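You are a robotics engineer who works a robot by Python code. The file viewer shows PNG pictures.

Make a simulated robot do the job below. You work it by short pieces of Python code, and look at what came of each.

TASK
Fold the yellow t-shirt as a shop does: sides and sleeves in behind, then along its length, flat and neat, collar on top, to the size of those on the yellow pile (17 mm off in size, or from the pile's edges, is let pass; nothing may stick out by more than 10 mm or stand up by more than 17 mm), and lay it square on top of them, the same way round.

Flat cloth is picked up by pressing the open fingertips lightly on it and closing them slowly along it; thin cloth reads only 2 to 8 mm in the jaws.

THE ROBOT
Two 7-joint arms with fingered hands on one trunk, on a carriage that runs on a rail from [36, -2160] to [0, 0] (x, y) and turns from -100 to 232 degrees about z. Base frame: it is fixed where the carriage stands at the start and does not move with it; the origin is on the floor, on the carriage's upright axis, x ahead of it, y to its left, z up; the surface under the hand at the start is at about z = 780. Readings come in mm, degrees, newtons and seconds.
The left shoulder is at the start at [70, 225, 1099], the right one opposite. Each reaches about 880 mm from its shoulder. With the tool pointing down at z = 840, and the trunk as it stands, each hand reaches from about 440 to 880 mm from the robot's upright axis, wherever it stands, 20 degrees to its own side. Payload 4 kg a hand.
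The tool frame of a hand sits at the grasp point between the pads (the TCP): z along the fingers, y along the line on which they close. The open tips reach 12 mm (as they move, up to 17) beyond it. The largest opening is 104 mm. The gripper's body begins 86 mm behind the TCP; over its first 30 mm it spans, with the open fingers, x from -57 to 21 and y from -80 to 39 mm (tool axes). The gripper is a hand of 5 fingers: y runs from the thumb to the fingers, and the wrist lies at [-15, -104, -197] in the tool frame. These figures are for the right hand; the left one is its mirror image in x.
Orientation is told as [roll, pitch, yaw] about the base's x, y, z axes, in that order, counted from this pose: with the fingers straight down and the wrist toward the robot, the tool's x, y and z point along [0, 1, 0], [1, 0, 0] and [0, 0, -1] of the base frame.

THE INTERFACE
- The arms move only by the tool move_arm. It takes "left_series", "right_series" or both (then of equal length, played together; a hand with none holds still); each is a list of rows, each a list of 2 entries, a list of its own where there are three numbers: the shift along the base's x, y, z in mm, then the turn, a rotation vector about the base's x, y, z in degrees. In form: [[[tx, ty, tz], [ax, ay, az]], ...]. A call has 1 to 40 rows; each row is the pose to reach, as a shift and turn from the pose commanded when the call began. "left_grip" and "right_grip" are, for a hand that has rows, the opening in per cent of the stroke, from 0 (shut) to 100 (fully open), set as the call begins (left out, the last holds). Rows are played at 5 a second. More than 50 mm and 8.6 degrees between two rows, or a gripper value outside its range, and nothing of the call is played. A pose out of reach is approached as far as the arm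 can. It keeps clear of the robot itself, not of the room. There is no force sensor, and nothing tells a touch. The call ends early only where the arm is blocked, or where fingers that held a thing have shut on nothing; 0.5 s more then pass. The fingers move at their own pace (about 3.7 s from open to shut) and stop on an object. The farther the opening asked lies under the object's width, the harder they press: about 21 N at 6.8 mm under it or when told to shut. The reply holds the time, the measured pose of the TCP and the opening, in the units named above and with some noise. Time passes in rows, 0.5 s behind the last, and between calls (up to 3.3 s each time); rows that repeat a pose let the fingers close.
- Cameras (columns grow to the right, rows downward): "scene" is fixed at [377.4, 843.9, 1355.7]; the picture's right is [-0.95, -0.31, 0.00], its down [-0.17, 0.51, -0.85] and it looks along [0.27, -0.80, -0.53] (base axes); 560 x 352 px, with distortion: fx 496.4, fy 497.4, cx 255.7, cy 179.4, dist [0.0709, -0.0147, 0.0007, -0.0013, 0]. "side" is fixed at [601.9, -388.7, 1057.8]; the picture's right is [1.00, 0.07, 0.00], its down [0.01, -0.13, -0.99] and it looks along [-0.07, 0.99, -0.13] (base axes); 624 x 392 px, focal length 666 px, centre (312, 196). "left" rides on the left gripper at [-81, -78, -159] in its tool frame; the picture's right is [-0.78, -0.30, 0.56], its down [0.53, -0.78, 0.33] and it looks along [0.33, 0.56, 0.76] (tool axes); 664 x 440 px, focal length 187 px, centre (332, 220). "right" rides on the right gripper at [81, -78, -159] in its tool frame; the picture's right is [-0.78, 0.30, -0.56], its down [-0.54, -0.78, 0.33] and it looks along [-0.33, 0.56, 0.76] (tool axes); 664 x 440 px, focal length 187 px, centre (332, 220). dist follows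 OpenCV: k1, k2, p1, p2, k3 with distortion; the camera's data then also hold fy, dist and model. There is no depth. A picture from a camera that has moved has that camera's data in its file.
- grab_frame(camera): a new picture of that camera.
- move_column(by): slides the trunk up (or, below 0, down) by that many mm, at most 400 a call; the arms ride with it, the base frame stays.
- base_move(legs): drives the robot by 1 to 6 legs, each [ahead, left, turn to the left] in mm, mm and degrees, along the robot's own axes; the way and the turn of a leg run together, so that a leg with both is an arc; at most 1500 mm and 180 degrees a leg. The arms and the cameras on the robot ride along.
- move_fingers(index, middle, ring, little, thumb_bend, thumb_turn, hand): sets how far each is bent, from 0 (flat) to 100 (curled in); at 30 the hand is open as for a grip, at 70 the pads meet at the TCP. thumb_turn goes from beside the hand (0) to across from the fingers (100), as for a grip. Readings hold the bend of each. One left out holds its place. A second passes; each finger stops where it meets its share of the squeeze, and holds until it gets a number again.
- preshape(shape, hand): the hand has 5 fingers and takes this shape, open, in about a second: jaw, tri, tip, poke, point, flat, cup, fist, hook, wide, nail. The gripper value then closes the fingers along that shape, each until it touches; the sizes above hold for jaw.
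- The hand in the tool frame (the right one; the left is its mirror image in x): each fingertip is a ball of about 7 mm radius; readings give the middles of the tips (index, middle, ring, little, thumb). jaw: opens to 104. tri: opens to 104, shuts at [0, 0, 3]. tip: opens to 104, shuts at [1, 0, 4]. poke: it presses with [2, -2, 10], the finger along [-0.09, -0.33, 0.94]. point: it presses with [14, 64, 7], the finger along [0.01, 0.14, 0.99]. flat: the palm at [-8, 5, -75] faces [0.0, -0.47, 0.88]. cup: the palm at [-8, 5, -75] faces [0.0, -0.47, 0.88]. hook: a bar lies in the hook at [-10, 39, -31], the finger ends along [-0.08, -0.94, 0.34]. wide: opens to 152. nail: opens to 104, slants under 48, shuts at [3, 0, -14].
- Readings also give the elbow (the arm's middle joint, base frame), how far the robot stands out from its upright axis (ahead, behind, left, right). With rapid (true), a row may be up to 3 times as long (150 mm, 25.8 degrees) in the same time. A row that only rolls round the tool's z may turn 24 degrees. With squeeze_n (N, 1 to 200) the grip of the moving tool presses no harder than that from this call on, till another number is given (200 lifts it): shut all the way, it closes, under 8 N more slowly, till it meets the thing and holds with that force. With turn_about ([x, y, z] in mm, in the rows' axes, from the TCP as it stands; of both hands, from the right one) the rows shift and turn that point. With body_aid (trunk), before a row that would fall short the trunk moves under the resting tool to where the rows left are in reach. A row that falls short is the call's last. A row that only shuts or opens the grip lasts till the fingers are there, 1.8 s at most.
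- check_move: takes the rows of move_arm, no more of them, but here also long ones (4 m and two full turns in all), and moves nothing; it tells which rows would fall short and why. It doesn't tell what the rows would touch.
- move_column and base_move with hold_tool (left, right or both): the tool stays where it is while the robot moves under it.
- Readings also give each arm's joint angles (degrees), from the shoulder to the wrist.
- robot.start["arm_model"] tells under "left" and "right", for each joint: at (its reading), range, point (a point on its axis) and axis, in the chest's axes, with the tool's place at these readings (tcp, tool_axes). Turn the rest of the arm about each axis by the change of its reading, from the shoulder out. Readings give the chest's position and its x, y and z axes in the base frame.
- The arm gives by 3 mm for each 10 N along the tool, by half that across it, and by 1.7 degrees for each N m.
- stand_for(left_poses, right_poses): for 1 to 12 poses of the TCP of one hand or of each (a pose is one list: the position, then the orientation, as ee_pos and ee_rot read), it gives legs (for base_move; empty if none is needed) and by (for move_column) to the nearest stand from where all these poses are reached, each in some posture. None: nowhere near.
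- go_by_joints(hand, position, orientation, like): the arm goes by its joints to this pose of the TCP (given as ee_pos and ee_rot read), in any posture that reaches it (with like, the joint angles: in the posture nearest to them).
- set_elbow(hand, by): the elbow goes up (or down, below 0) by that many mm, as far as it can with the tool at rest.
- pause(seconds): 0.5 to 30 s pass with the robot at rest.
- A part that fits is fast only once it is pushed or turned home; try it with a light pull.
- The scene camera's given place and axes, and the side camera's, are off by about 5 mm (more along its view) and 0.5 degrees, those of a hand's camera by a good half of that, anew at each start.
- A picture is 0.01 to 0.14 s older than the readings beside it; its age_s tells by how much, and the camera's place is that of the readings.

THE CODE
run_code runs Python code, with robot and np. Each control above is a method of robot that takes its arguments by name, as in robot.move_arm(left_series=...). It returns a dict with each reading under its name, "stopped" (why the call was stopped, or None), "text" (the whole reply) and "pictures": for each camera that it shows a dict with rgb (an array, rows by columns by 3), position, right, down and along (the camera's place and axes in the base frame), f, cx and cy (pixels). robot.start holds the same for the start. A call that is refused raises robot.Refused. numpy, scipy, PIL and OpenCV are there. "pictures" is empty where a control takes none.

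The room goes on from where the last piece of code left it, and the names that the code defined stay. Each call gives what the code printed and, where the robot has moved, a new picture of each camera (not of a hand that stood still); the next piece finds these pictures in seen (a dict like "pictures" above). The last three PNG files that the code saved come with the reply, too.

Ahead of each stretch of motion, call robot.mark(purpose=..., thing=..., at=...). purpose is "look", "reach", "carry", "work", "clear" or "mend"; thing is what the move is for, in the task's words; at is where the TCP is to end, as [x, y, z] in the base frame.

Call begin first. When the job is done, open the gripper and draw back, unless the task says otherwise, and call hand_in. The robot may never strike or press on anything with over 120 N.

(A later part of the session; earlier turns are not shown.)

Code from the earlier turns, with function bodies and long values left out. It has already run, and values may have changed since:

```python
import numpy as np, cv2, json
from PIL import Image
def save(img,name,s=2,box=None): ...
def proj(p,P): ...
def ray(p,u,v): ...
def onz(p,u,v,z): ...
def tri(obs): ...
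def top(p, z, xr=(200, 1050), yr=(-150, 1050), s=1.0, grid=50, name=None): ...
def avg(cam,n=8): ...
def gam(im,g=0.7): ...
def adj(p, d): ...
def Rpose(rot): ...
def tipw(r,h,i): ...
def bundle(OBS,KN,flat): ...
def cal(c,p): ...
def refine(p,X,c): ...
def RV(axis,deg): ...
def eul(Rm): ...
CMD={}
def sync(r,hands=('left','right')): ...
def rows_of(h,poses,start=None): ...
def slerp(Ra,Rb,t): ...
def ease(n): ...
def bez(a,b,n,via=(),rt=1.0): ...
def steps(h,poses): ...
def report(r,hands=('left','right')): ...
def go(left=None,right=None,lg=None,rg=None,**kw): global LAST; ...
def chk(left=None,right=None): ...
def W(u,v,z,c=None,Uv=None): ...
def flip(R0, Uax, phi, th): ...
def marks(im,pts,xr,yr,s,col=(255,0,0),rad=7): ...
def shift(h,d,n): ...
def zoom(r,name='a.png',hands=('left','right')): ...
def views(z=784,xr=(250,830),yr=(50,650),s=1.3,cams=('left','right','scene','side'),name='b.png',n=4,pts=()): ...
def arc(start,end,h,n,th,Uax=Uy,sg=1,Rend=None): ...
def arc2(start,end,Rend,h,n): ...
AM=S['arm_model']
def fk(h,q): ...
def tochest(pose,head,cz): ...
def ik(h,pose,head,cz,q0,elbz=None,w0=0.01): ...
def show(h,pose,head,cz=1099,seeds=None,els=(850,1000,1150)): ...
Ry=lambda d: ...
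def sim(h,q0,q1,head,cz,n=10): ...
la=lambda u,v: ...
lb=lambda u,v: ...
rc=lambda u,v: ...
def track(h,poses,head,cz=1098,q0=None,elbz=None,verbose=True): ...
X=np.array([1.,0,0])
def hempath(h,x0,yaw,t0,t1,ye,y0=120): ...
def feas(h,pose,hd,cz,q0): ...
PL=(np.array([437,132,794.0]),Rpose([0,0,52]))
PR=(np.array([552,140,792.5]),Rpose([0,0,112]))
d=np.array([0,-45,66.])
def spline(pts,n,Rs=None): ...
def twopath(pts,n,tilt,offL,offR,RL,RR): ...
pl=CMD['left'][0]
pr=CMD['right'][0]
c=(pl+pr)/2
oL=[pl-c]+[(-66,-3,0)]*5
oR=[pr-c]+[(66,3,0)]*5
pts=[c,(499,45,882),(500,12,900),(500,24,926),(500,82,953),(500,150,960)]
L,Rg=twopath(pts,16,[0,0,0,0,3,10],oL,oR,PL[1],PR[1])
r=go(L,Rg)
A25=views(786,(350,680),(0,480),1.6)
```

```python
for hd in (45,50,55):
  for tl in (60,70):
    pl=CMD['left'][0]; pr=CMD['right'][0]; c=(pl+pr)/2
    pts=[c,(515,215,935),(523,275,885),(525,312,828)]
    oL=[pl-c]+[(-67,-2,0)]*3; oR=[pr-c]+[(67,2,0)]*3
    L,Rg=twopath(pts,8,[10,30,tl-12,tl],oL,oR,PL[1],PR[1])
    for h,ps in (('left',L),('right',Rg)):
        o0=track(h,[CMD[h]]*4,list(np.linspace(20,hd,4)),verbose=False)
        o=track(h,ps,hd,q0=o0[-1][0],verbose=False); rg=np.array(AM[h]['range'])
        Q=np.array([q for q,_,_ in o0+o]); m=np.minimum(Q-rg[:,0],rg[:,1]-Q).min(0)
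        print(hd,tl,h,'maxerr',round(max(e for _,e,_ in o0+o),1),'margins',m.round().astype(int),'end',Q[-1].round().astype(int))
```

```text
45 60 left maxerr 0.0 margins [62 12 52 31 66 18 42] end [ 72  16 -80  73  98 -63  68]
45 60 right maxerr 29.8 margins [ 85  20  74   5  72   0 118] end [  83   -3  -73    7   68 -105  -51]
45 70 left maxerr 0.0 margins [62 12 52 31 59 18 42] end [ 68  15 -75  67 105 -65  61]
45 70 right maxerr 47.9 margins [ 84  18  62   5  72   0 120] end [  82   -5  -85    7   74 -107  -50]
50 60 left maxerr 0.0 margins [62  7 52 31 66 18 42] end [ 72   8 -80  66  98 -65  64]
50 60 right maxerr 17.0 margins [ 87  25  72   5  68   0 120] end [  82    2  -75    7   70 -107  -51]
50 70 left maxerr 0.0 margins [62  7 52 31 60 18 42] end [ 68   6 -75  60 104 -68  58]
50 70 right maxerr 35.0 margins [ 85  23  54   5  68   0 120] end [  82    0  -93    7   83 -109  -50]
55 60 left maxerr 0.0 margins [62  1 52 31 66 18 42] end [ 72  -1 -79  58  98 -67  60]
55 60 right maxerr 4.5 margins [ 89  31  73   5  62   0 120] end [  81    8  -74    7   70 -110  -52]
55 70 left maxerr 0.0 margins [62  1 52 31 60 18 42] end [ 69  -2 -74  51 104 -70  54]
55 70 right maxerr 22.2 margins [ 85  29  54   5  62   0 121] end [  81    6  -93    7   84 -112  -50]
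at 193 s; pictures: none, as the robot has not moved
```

```python
keep={h:CMD[h] for h in CMD}
r=robot.base_move(legs=[[0,0,33]],hold_tool='both'); LAST=r; print(r['stopped'],r['robot x, y, heading']); report(r); sync(r)
pl=CMD['left'][0]; pr=CMD['right'][0]; c=(pl+pr)/2
pts=[c,(515,212,938),(523,268,888),(525,296,850)]
oL=[pl-c]+[(-67,-2,0)]*3; oR=[pr-c]+[(67,2,0)]*3
L,Rg=twopath(pts,11,[10,27,42,49],oL,oR,PL[1],PR[1])
c_=chk(L,Rg)
if 'every row is in reach' in c_['text']:
    r=go(L,Rg)
A26=views(795,(380,680),(60,440),2)
save(gam(A26['scene']['rgb'],.8),'a.png',4,(180,100,420,352))
```

```text
None [-0.3, 1.3, 52.2]
t 198.5 stopped None chest z 1097.4
left [435.7 143.7 960.2] [-6.2, 7.9, 51.1] err [ 1.7 -3.3  0.2] [-0.   0.  -0.5] open 0.0 bend [69.0, 71.0, 72.0, 72.0, 70.0, 100.0]
   tips [[443.1, 141.0, 956.8], [428.2, 152.9, 954.8], [413.7, 160.6, 957.4], [430.5, 138.6, 957.8]] joints [107.2, -19.4, -90.4, 86.9, 76.9, -87.6, 108.6] elbow [152.0, 350.0, 1190.0]
right [567.5 148.6 960.2] [3.8, 9.3, 111.7] err [ 1.5 -4.4  0.2] [-0.   0.  -0.6] open 0.0 bend [69.0, 70.0, 72.0, 72.0, 70.0, 100.0]
   tips [[560.3, 149.5, 955.7], [578.3, 155.4, 953.7], [594.5, 158.2, 957.8], [571.1, 138.3, 958.7]] joints [48.9, 67.1, -24.5, 103.2, 98.2, -96.6, -27.4] elbow [538.0, -178.0, 1019.0]
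every row is in reach
left fingertips at the last pose, as now bent (base frame): [[465.0, 290.0, 849.0], [450.0, 297.0, 840.0], [436.0, 305.0, 837.0], [425.0, 321.0, 837.0], [452.0, 288.0, 851.0]]
right fingertips at the last pose, as now bent (base frame): [[585.0, 296.0, 846.0], [603.0, 300.0, 840.0], [618.0, 303.0, 842.0], [631.0, 319.0, 844.0], [596.0, 288.0, 855.0]]
["left joints allow a turn about the tool's z of: [100.0, -60.0]", "right joints allow a turn about the tool's z of: [140.0, -10.0]"]
t 201.4 stopped None chest z 1096.6
left [457.7 293.7 849.9] [-35.5, 36.4, 40.1] err [-0.3 -0.3 -0.1] [-0.1 -0.2  0.2] open 0.0 bend [69.0, 71.0, 72.0, 72.0, 70.0, 100.0]
   tips [[465.2, 289.5, 848.9], [450.2, 297.4, 839.9], [435.5, 304.8, 837.1], [452.6, 288.2, 851.2]] joints [78.6, 3.8, -84.2, 71.9, 89.4, -65.3, 74.3] elbow [67.0, 459.0, 1031.0]
right [591.9 297.4 850.3] [23.2, 44.5, 121.4] err [-0.1 -0.6  0.3] [-0.  -0.1 -0.1] open 0.0 bend [69.0, 70.0, 72.0, 72.0, 70.0, 100.0]
   tips [[585.3, 294.8, 846.4], [602.6, 298.6, 841.0], [618.8, 303.5, 842.3], [595.6, 288.5, 855.6]] joints [80.3, 23.3, -73.8, 40.2, 82.1, -108.6, -37.0] elbow [507.0, 97.0, 1048.0]
at 202 s; pictures: scene, right, left, side, b.png, a.png
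```

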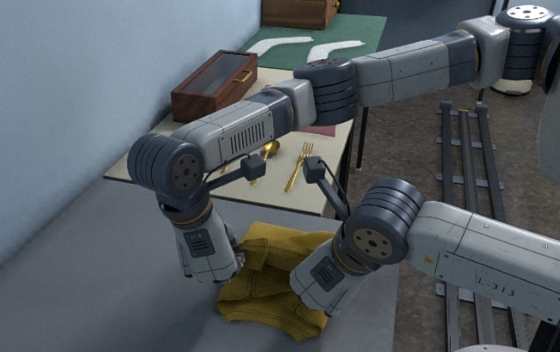

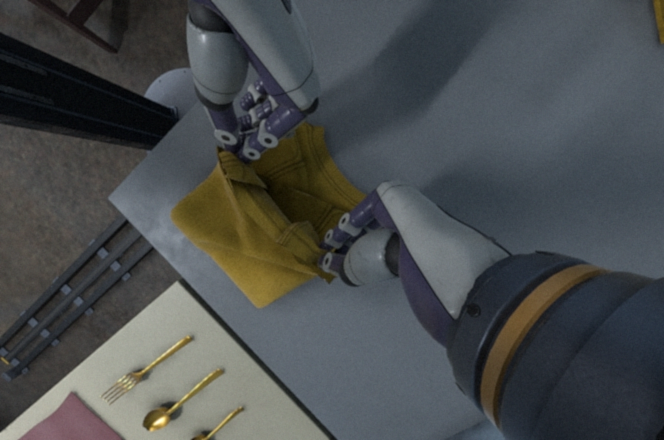

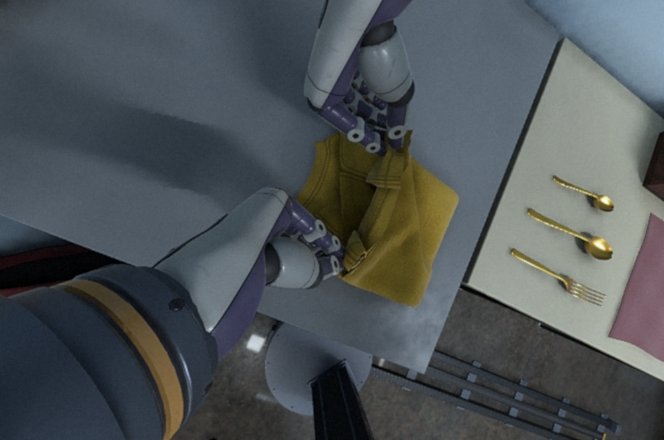

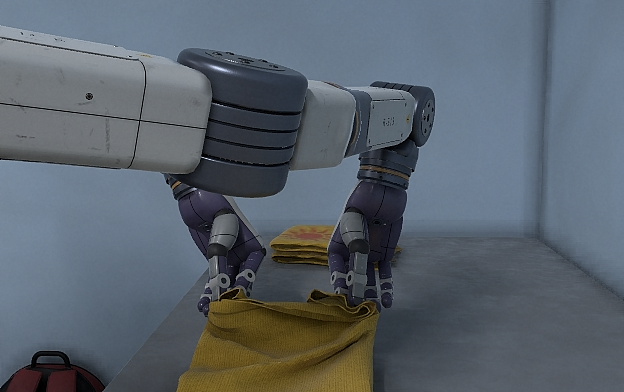

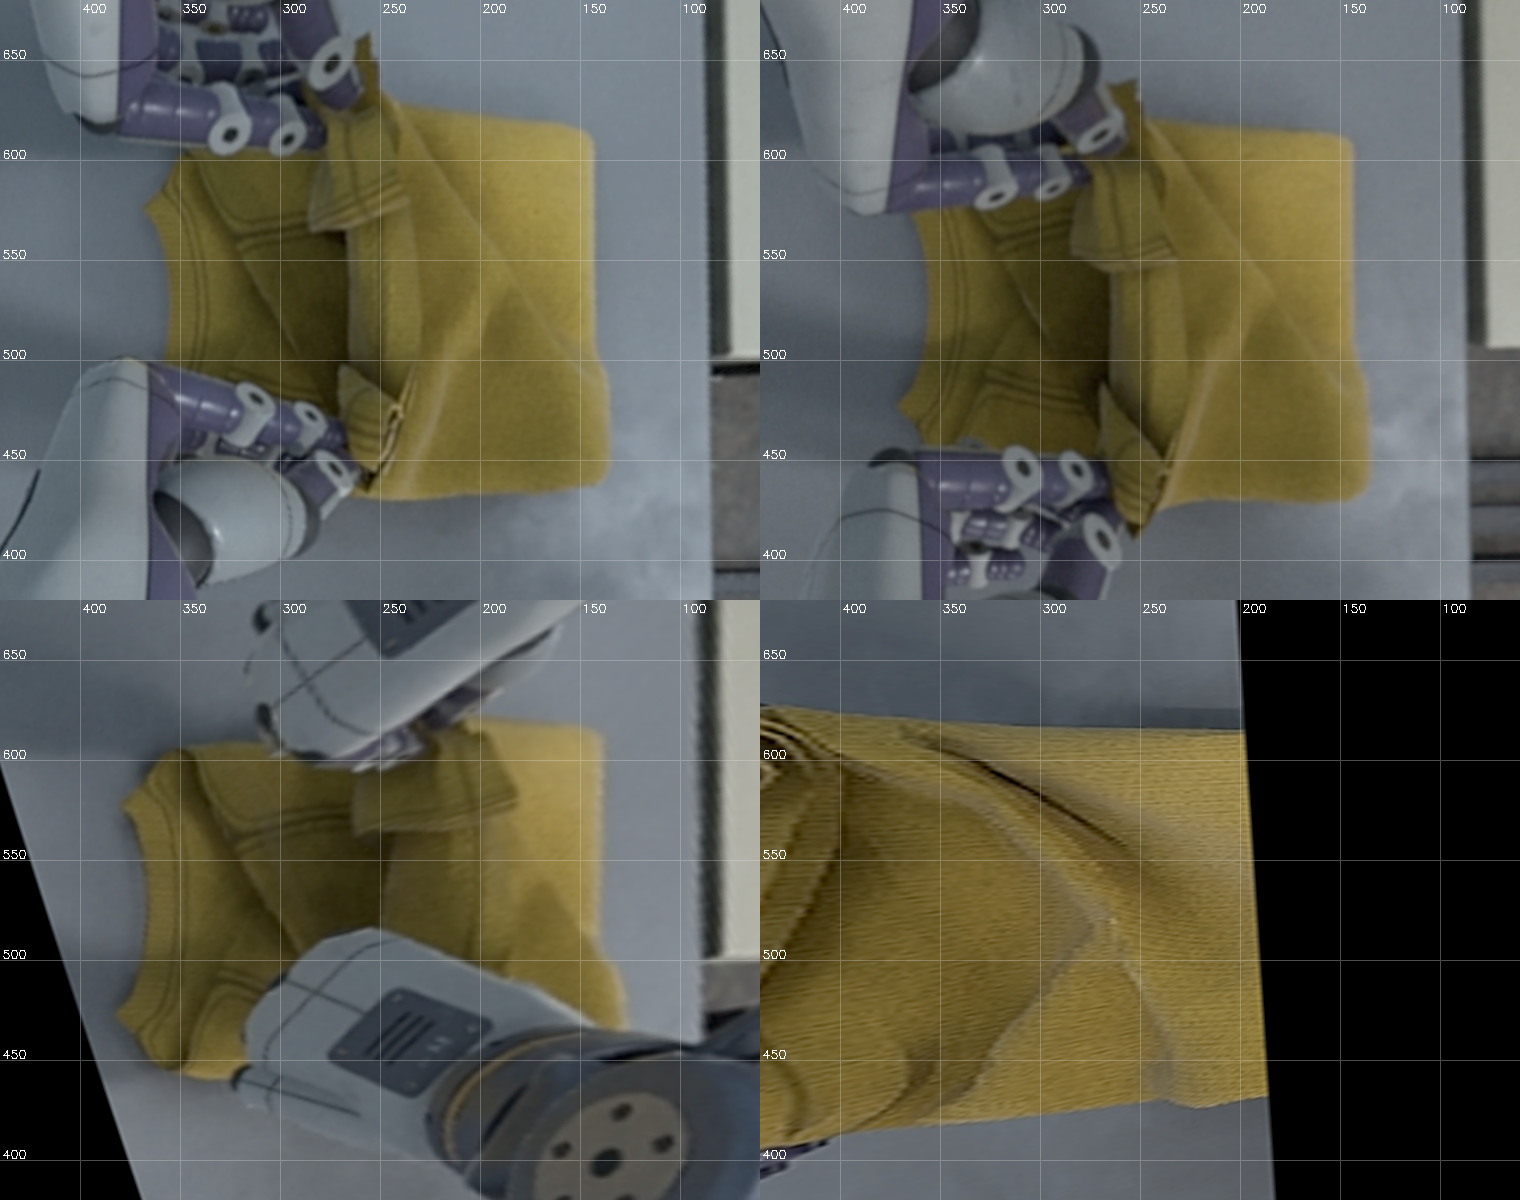

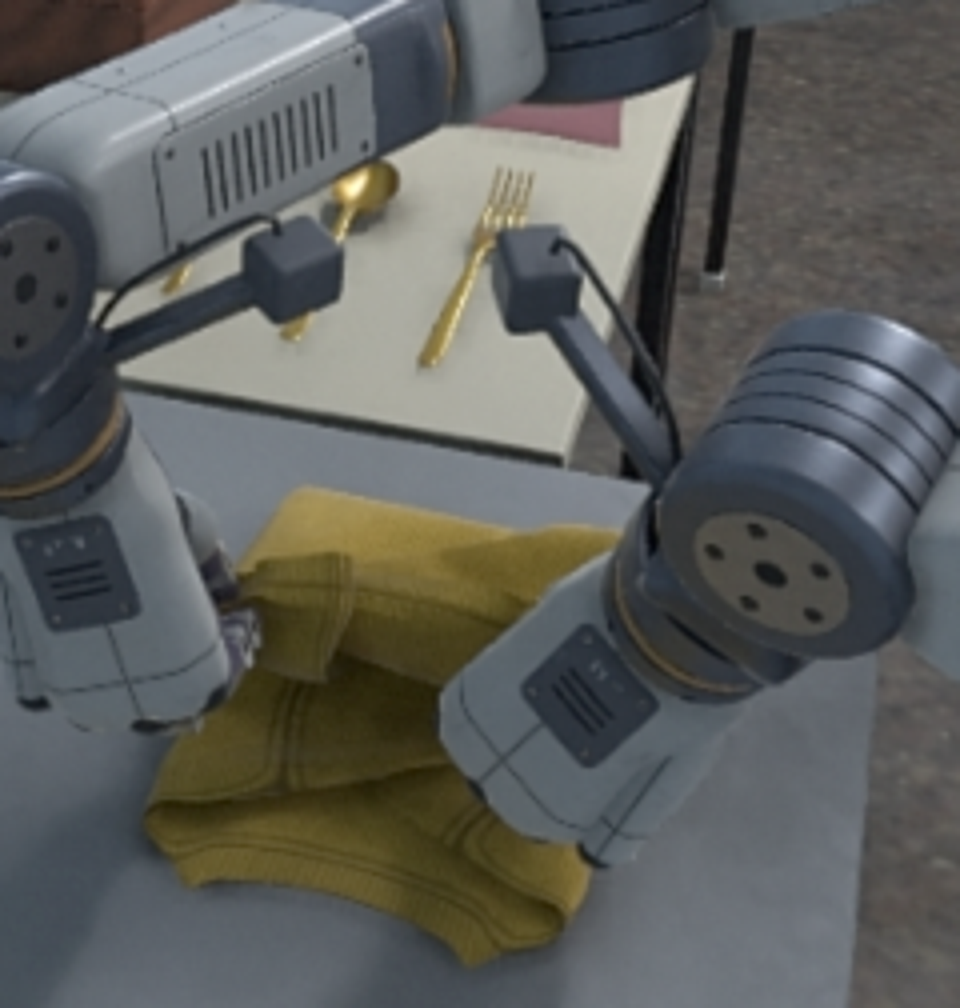

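```python
eL=(np.array([459,320,827.]),RV(X,-52)@PL[1]); eR=(np.array([591,317,826.]),RV(X,-51)@PR[1])
L=bez(CMD['left'],eL,5); Rg=bez(CMD['right'],eR,5)
c_=chk(L,Rg)
if 'every row is in reach' in c_['text']:
    r=go(L,Rg)
    robot.mark(purpose='clear',thing='hem of the yellow t-shirt',at=[459,345,870])
    r=go([eL]*5,[eR]*5,lg=26,rg=26)
A27=views(795,(380,680),(60,440),2)
zoom(r)
```

```text
every row is in reach
left fingertips at the last pose, as now bent (base frame): [[466.0, 316.0, 826.0], [451.0, 323.0, 817.0], [437.0, 330.0, 813.0], [426.0, 347.0, 812.0], [453.0, 314.0, 828.0]]
right fingertips at the last pose, as now bent (base frame): [[584.0, 314.0, 823.0], [602.0, 318.0, 816.0], [617.0, 322.0, 818.0], [630.0, 337.0, 820.0], [595.0, 307.0, 831.0]]
["left joints allow a turn about the tool's z of: [90.0, -50.0]", "right joints allow a turn about the tool's z of: [120.0, 0.0]"]
t 203.0 stopped None chest z 1098.0
left [459.2 320.  826.7] [-38.3, 38.1, 38.2] err [ 0.2  0.  -0.3] [ 0.1 -0.3 -0. ] open 0.0 bend [69.0, 71.0, 72.0, 72.0, 70.0, 100.0]
   tips [[466.6, 315.8, 826.0], [451.7, 323.2, 816.5], [437.1, 330.5, 813.3], [454.1, 314.6, 828.3]] joints [75.8, 4.1, -83.6, 65.4, 92.8, -64.2, 66.2] elbow [63.0, 457.0, 1017.0]
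right [590.8 316.4 826.4] [24.6, 46.1, 122.6] err [-0.2 -0.6  0.4] [ 0.1 -0.1  0.1] open 0.0 bend [69.0, 70.0, 72.0, 72.0, 70.0, 100.0]
   tips [[584.2, 313.7, 822.6], [601.5, 317.4, 817.0], [617.7, 322.3, 818.2], [594.5, 307.7, 831.9]] joints [80.5, 13.9, -75.7, 23.4, 79.4, -106.3, -44.5] elbow [473.0, 142.0, 1048.0]
["left joints allow a turn about the tool's z of: [90.0, -50.0]", "right joints allow a turn about the tool's z of: [120.0, 0.0]"]
t 204.8 stopped None chest z 1098.0
left [459.4 319.8 826.7] [-38.3, 38.1, 38.3] err [ 0.4 -0.2 -0.3] [ 0.1 -0.3  0.1] open 27.6 bend [59.0, 59.0, 60.0, 60.0, 59.0, 100.0]
   tips [[477.2, 324.5, 814.9], [464.4, 330.5, 806.0], [450.2, 340.1, 799.5], [445.9, 306.4, 839.0]] joints [75.8, 4.0, -83.6, 65.5, 92.8, -64.2, 66.3] elbow [63.0, 457.0, 1017.0]
right [591.  316.3 826.4] [24.6, 46.0, 122.6] err [ 0.  -0.7  0.4] [ 0.2 -0.1  0.1] open 26.2 bend [59.0, 60.0, 60.0, 59.0, 60.0, 100.0]
   tips [[577.3, 323.6, 810.8], [593.3, 328.7, 807.5], [608.7, 334.8, 803.7], [599.6, 301.6, 840.4]] joints [80.5, 14.0, -75.7, 23.5, 79.4, -106.3, -44.5] elbow [473.0, 142.0, 1048.0]
at 205 s; pictures: scene, right, left, side, b.png, a.png
```

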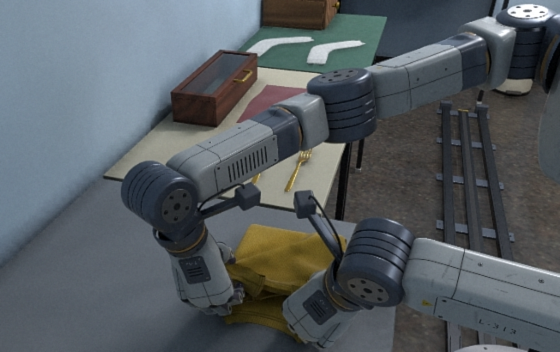

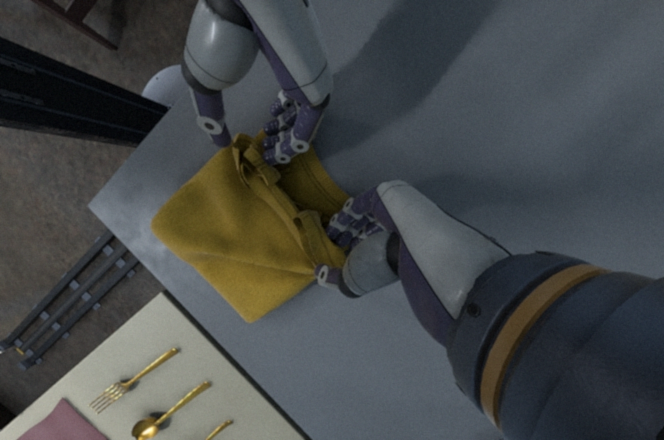

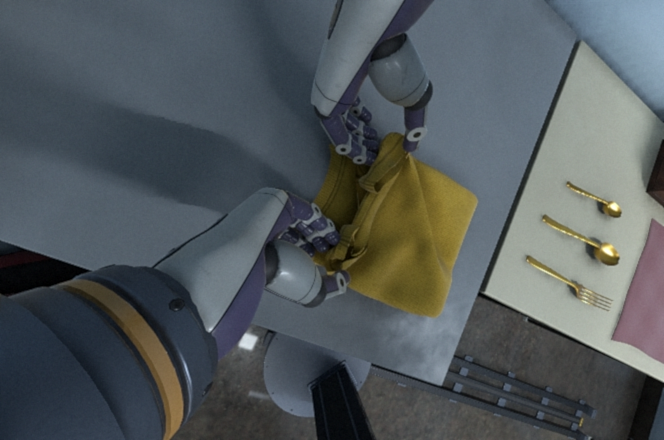

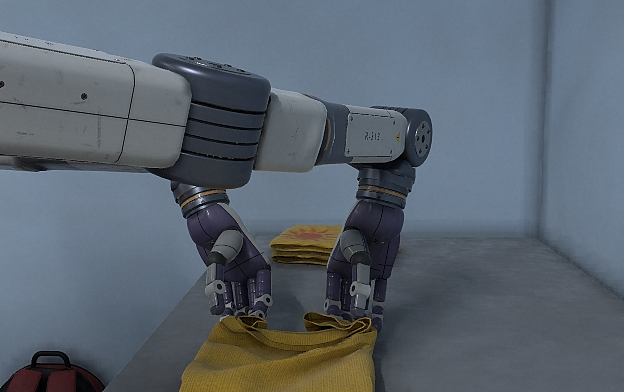

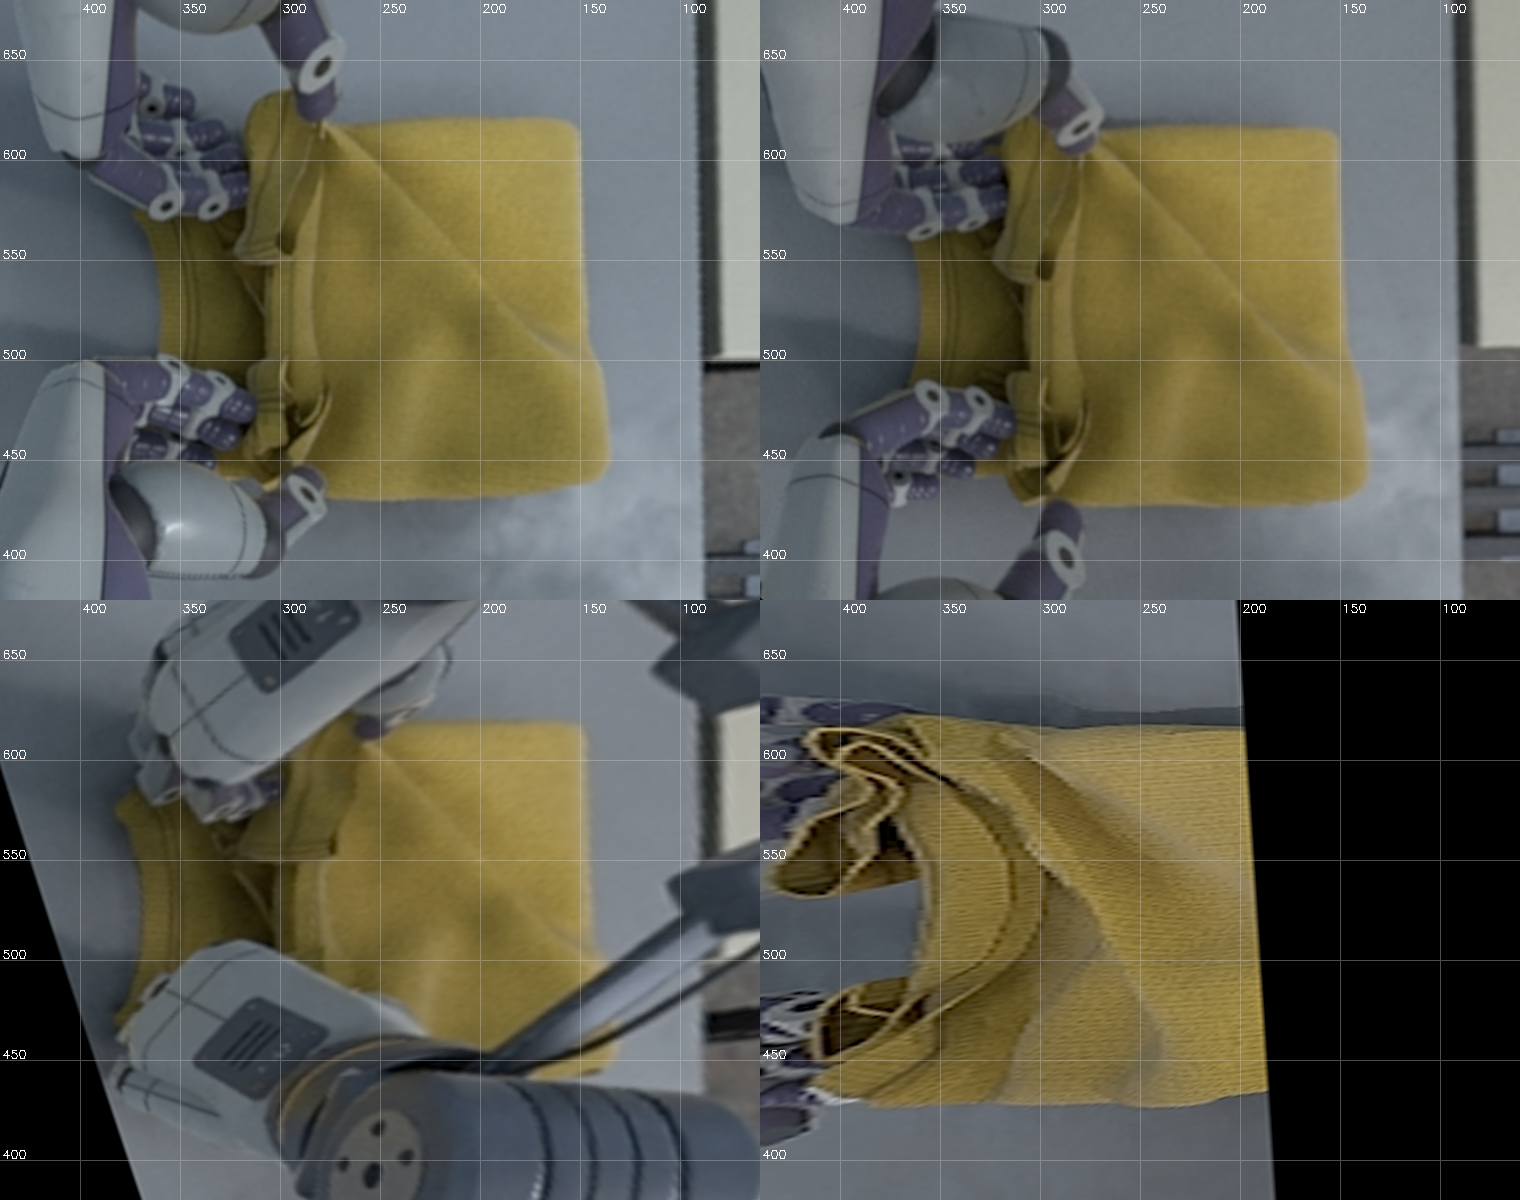

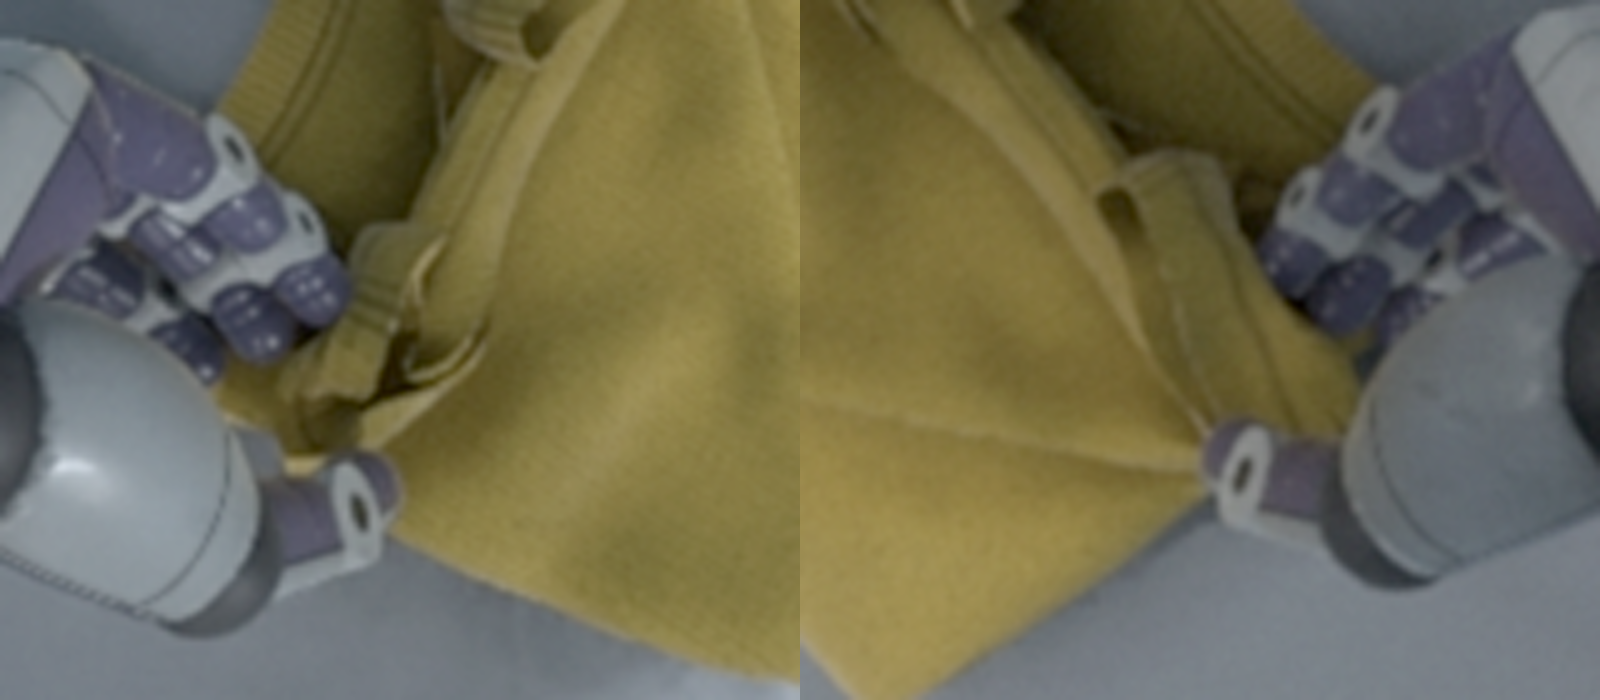

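```python
robot.mark(purpose='work',thing='hem of the yellow t-shirt (brush it flat)',at=[462,345,810])
tL=(np.array([458,256,852.]),Rpose([0,0,55])); tR=(np.array([584,254,852.]),Rpose([0,0,112]))
L=bez(CMD['left'],tL,12,via=[CMD['left'][0]+[0,18,40],CMD['left'][0]+[0,-5,62]]); Rg=bez(CMD['right'],tR,12,via=[CMD['right'][0]+[0,18,40],CMD['right'][0]+[0,-5,62]])
for h,ps,tp in(('left',L,[(-6,21,4),(11,21,4),(28,21,0)]),('right',Rg,[(6,21,4),(-11,21,4),(-28,21,0)])):
    print(h,[[(p+Rm@np.array(t))[1:].round().astype(int).tolist() for t in tp] for p,Rm in ps[:8]])
c_=chk(L,Rg)
if 'every row is in reach' in c_['text']:
    r=go(L,Rg)
A28=views(800,(380,680),(60,440),2)
s1=gam(A28['scene']['rgb'],.8)[190:352,190:390]; s2=gam(A28['side']['rgb'],.8)[230:392,170:400]
save(np.hstack([s1,s2]),'a.png',3.6)
```

```text
left [[[328, 821], [335, 813], [344, 807]], [[331, 829], [338, 821], [348, 816]], [[333, 837], [341, 830], [351, 826]], [[334, 846], [342, 840], [352, 837]], [[332, 853], [340, 848], [351, 846]], [[327, 859], [336, 855], [347, 854]], [[320, 862], [329, 859], [340, 859]], [[311, 863], [320, 860], [331, 861]]]
right [[[328, 817], [332, 812], [339, 810]], [[331, 825], [336, 820], [343, 818]], [[333, 834], [338, 829], [346, 828]], [[334, 842], [339, 839], [347, 838]], [[332, 850], [338, 847], [345, 847]], [[328, 856], [334, 854], [341, 855]], [[321, 860], [327, 858], [334, 860]], [[312, 861], [318, 860], [325, 862]]]
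every row is in reach
left fingertips at the last pose, as now bent (base frame): [[475.0, 270.0, 848.0], [461.0, 279.0, 848.0], [447.0, 289.0, 851.0], [437.0, 299.0, 865.0], [445.0, 238.0, 849.0]]
right fingertips at the last pose, as now bent (base frame): [[571.0, 271.0, 848.0], [587.0, 276.0, 849.0], [601.0, 283.0, 852.0], [614.0, 291.0, 864.0], [592.0, 233.0, 849.0]]
["left joints allow a turn about the tool's z of: [150.0, -20.0]", "right joints allow a turn about the tool's z of: [190.0, -140.0]"]
t 207.9 stopped None chest z 1099.3
left [458.5 255.6 852.9] [0.1, -0.2, 55.0] err [ 0.5 -0.4  0.9] [ 0.2 -0.   0. ] open 27.5 bend [59.0, 59.0, 60.0, 60.0, 59.0, 100.0]
   tips [[475.6, 268.8, 849.3], [462.2, 278.8, 848.6], [447.4, 289.0, 852.2], [446.0, 236.9, 849.9]] joints [84.9, -14.2, -93.8, 82.1, 48.7, -93.0, 99.1] elbow [143.0, 386.0, 1069.0]
right [583.6 253.  851.8] [-0.1, 0.2, 112.1] err [-0.4 -1.  -0.2] [-0.1 -0.2  0.1] open 26.2 bend [59.0, 60.0, 60.0, 59.0, 60.0, 100.0]
   tips [[569.8, 269.6, 847.5], [585.8, 275.5, 849.4], [601.3, 282.3, 851.8], [591.8, 233.1, 848.6]] joints [56.6, 62.5, -53.2, 92.7, 97.4, -67.1, -38.4] elbow [545.0, -143.0, 1015.0]
at 208 s; pictures: scene, right, left, side, b.png, a.png
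```

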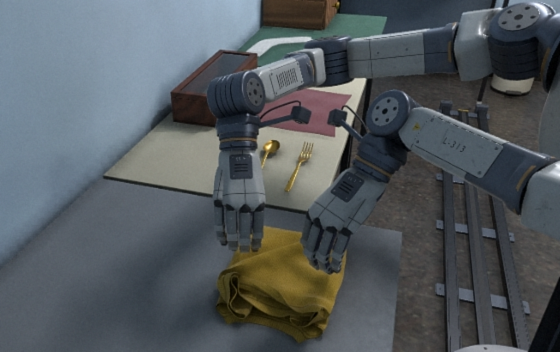

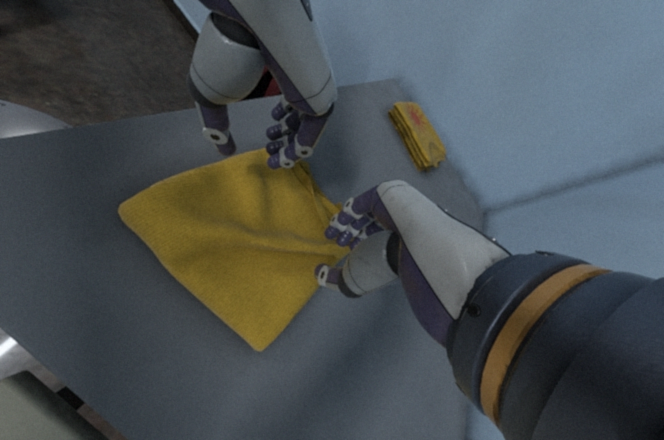

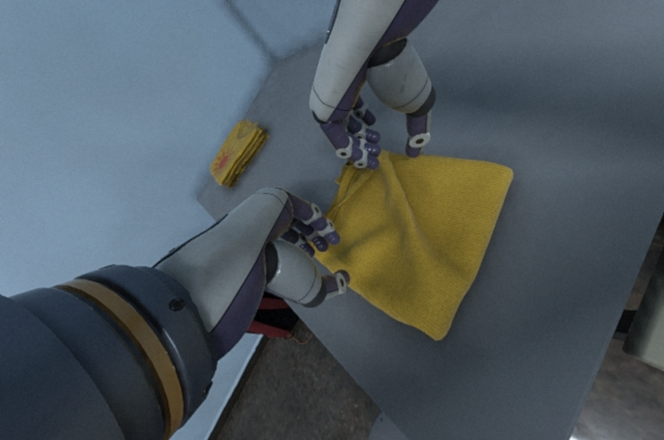

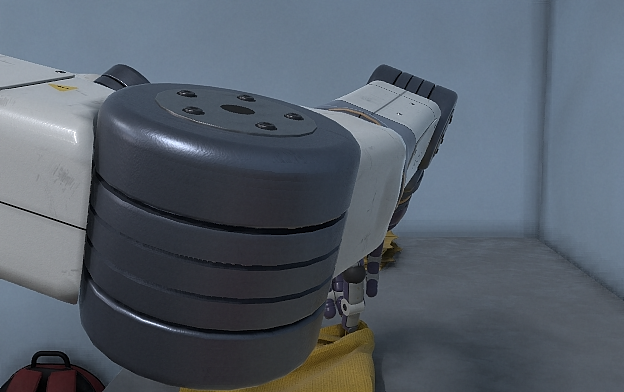

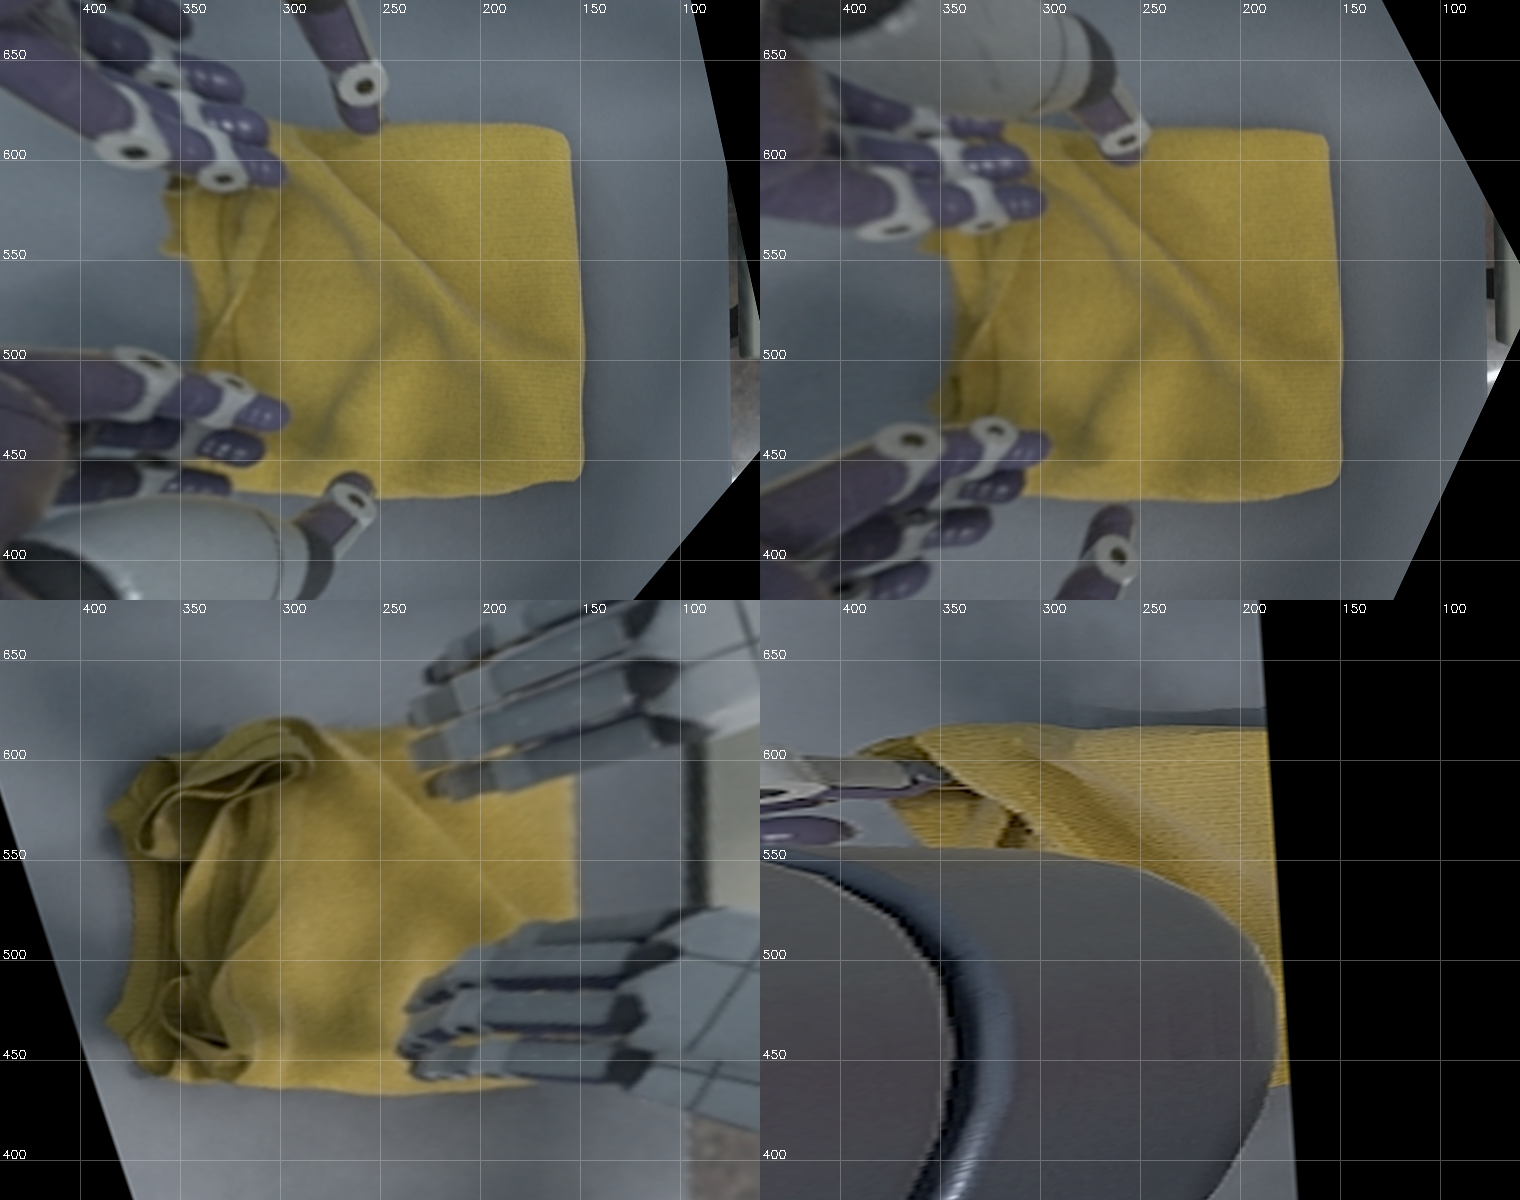

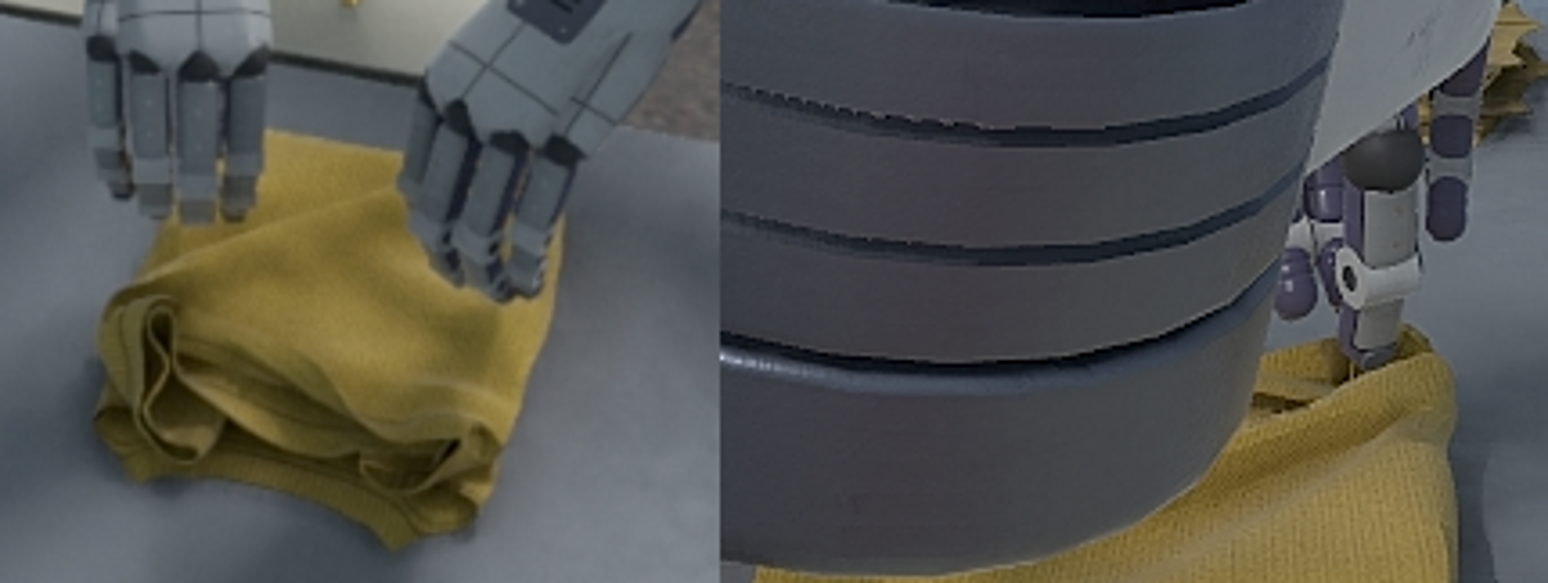

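```python
C={c:cal(c,A28[c]) for c in A28}
print(tri([(C['scene'],231.7,269.7),(C['side'],363,324)]))
def sweep(ps,xr,yr,zs,s=1.0,win=9):
    # plane sweep between pairs, NCC of high-passed grey
    best=None; vol=[]
    for z in zs:
        ims=[]
        for p in ps:
            g=top(p,z,xr,yr,s,grid=0).astype(np.float32); 
            m=((g[...,0]-g[...,2])>0.35*g[...,0]).astype(np.float32)
            g=np.log(g[...,:2].mean(-1)+5); g=cv2.GaussianBlur(g,(0,0),0.8*s); g=g-cv2.GaussianBlur(g,(0,0),6*s); ims.append((g,m))
        sc=0;w=0
        for i in range(len(ims)):
            for j in range(i):
                a,ma=ims[i]; b,mb=ims[j]; f=lambda x:cv2.GaussianBlur(x,(0,0),win*s/2)
                mm=cv2.erode(ma*mb,np.ones((3,3)))
                n=f(a*b*mm)/np.sqrt(f(a*a*mm)*f(b*b*mm)+1e-12); sc=sc+n*f(mm); w=w+f(mm)
        vol.append(sc/(w+0.3))
    vol=np.array(vol); k=vol.argmax(0); return np.array(zs)[k],vol.max(0)
def hshow(H,S,xr,yr,lo=780,hi=840,name='a.png',s=3,thr=.25):
    im=cv2.applyColorMap(np.clip((H-lo)/(hi-lo)*255,0,255).astype(np.uint8),cv2.COLORMAP_JET)[...,::-1].copy(); im[S<thr]=0
    k=H.shape[0]/(xr[1]-xr[0])
    im=cv2.resize(im,None,fx=s/k,fy=s/k,interpolation=cv2.INTER_NEAREST)
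    for x in range(int(np.ceil(xr[0]/25)*25),xr[1],25):
        for y in range(int(np.ceil(yr[0]/25)*25),yr[1],25):
            i=int((xr[1]-x)*k); j=int((yr[1]-y)*k)
            if 0<=i<H.shape[0] and 0<=j<H.shape[1] and S[i,j]>thr: cv2.putText(im,str(int(H[i,j]-780)),(int((yr[1]-y)*s)-8,int((xr[1]-x)*s)+5),0,.5,(0,0,0),2)
    for x in range(int(np.ceil(xr[0]/50)*50),xr[1],50): cv2.putText(im,str(x),(2,int((xr[1]-x)*s)),0,.45,(255,255,255),1)
    for y in range(int(np.ceil(yr[0]/50)*50),yr[1],50): cv2.putText(im,str(y),(int((yr[1]-y)*s),12),0,.45,(255,255,255),1)
    Image.fromarray(im).save(name)
B={c:cal(c,avg(c,10)) for c in('left','right')}
xr,yr=(410,640),(120,400)
H,S=sweep([B['left'],B['right']],xr,yr,np.arange(780,845,1.0),s=1.5,win=12)
hshow(H,S,xr,yr)
```

```text
(array([601.86282969, 303.04277437, 823.49460959]), [array([-2.4, -0.9]), array([-3.6,  1.1])])
at 208 s; pictures: a.png
```

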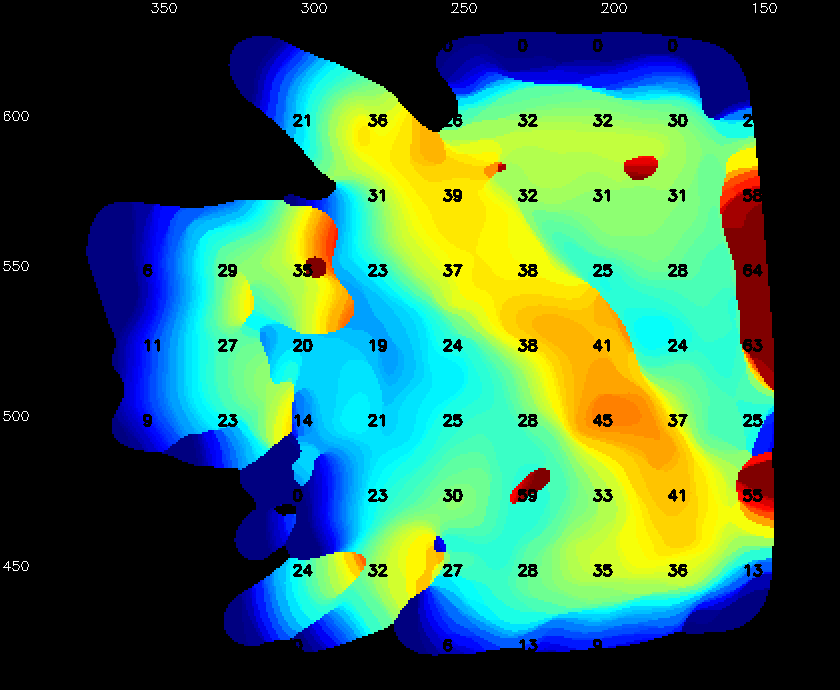

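```python
RL_=RV(X,-10)@Rpose([0,0,58]); RR_=RV(X,-10)@Rpose([0,0,108])
def path(h,pts,Rend,n,rt=.35):
    ps,ts,s=spline([CMD[h][0]]+pts,n); return [(p,slerp(CMD[h][1],Rend,min(1,t/rt))) for p,t in zip(ps,ts)]
L=path('left',[(456,258,826),(453,285,817),(450,318,808),(449,326,804.5)],RL_,12)
Rg=path('right',[(588,254,826),(590,283,817),(592,316,808),(593,324,803.5)],RR_,12)
print(np.round([p for p,_ in L]))
c_=chk(L,Rg)
if 'every row is in reach' in c_['text']:
    r=go(L,Rg)
def look(z=800,xr=(380,680),yr=(60,440)):
    A=views(z,xr,yr,2)
    s1=gam(A['scene']['rgb'],.8)[190:352,190:390]; s2=gam(A['side']['rgb'],.8)[230:392,170:400]
    save(np.hstack([s1,s2]),'a.png',3.6); return A
A29=look()
```

```text
[[458. 255. 846.]
 [457. 255. 839.]
 [457. 256. 831.]
 [456. 260. 824.]
 [455. 268. 820.]
 [454. 279. 818.]
 [453. 290. 816.]
 [452. 299. 814.]
 [451. 308. 812.]
 [450. 315. 809.]
 [450. 321. 807.]
 [449. 326. 804.]]
every row is in reach
left fingertips at the last pose, as now bent (base frame): [[465.0, 340.0, 798.0], [451.0, 348.0, 797.0], [436.0, 358.0, 798.0], [426.0, 369.0, 810.0], [437.0, 307.0, 805.0]]
right fingertips at the last pose, as now bent (base frame): [[581.0, 341.0, 796.0], [597.0, 345.0, 797.0], [612.0, 352.0, 799.0], [626.0, 360.0, 809.0], [599.0, 304.0, 804.0]]
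["left joints allow a turn about the tool's z of: [140.0, -50.0]", "right joints allow a turn about the tool's z of: [190.0, -60.0]"]
t 210.8 stopped None chest z 1097.3
left [448.9 325.6 805.3] [-5.2, 8.4, 57.8] err [-0.1 -0.4  0.8] [0.1 0.1 0.2] open 27.5 bend [59.0, 60.0, 60.0, 60.0, 59.0, 100.0]
   tips [[465.3, 338.8, 799.2], [449.9, 347.7, 796.9], [436.0, 357.7, 798.9], [437.5, 306.0, 805.8]] joints [79.6, -3.4, -92.2, 80.2, 51.2, -82.7, 94.4] elbow [100.0, 431.0, 1035.0]
right [592.6 323.6 804.3] [3.0, 9.4, 108.2] err [-0.4 -0.4  0.8] [ 0.1 -0.1 -0. ] open 25.4 bend [59.0, 60.0, 60.0, 59.0, 60.0, 100.0]
   tips [[580.9, 340.3, 796.6], [596.9, 345.4, 796.6], [612.3, 351.1, 799.5], [599.2, 302.0, 805.6]] joints [63.1, 45.2, -59.1, 74.7, 86.3, -73.4, -32.9] elbow [542.0, -41.0, 993.0]
at 211 s; pictures: scene, right, left, side, b.png, a.png
```

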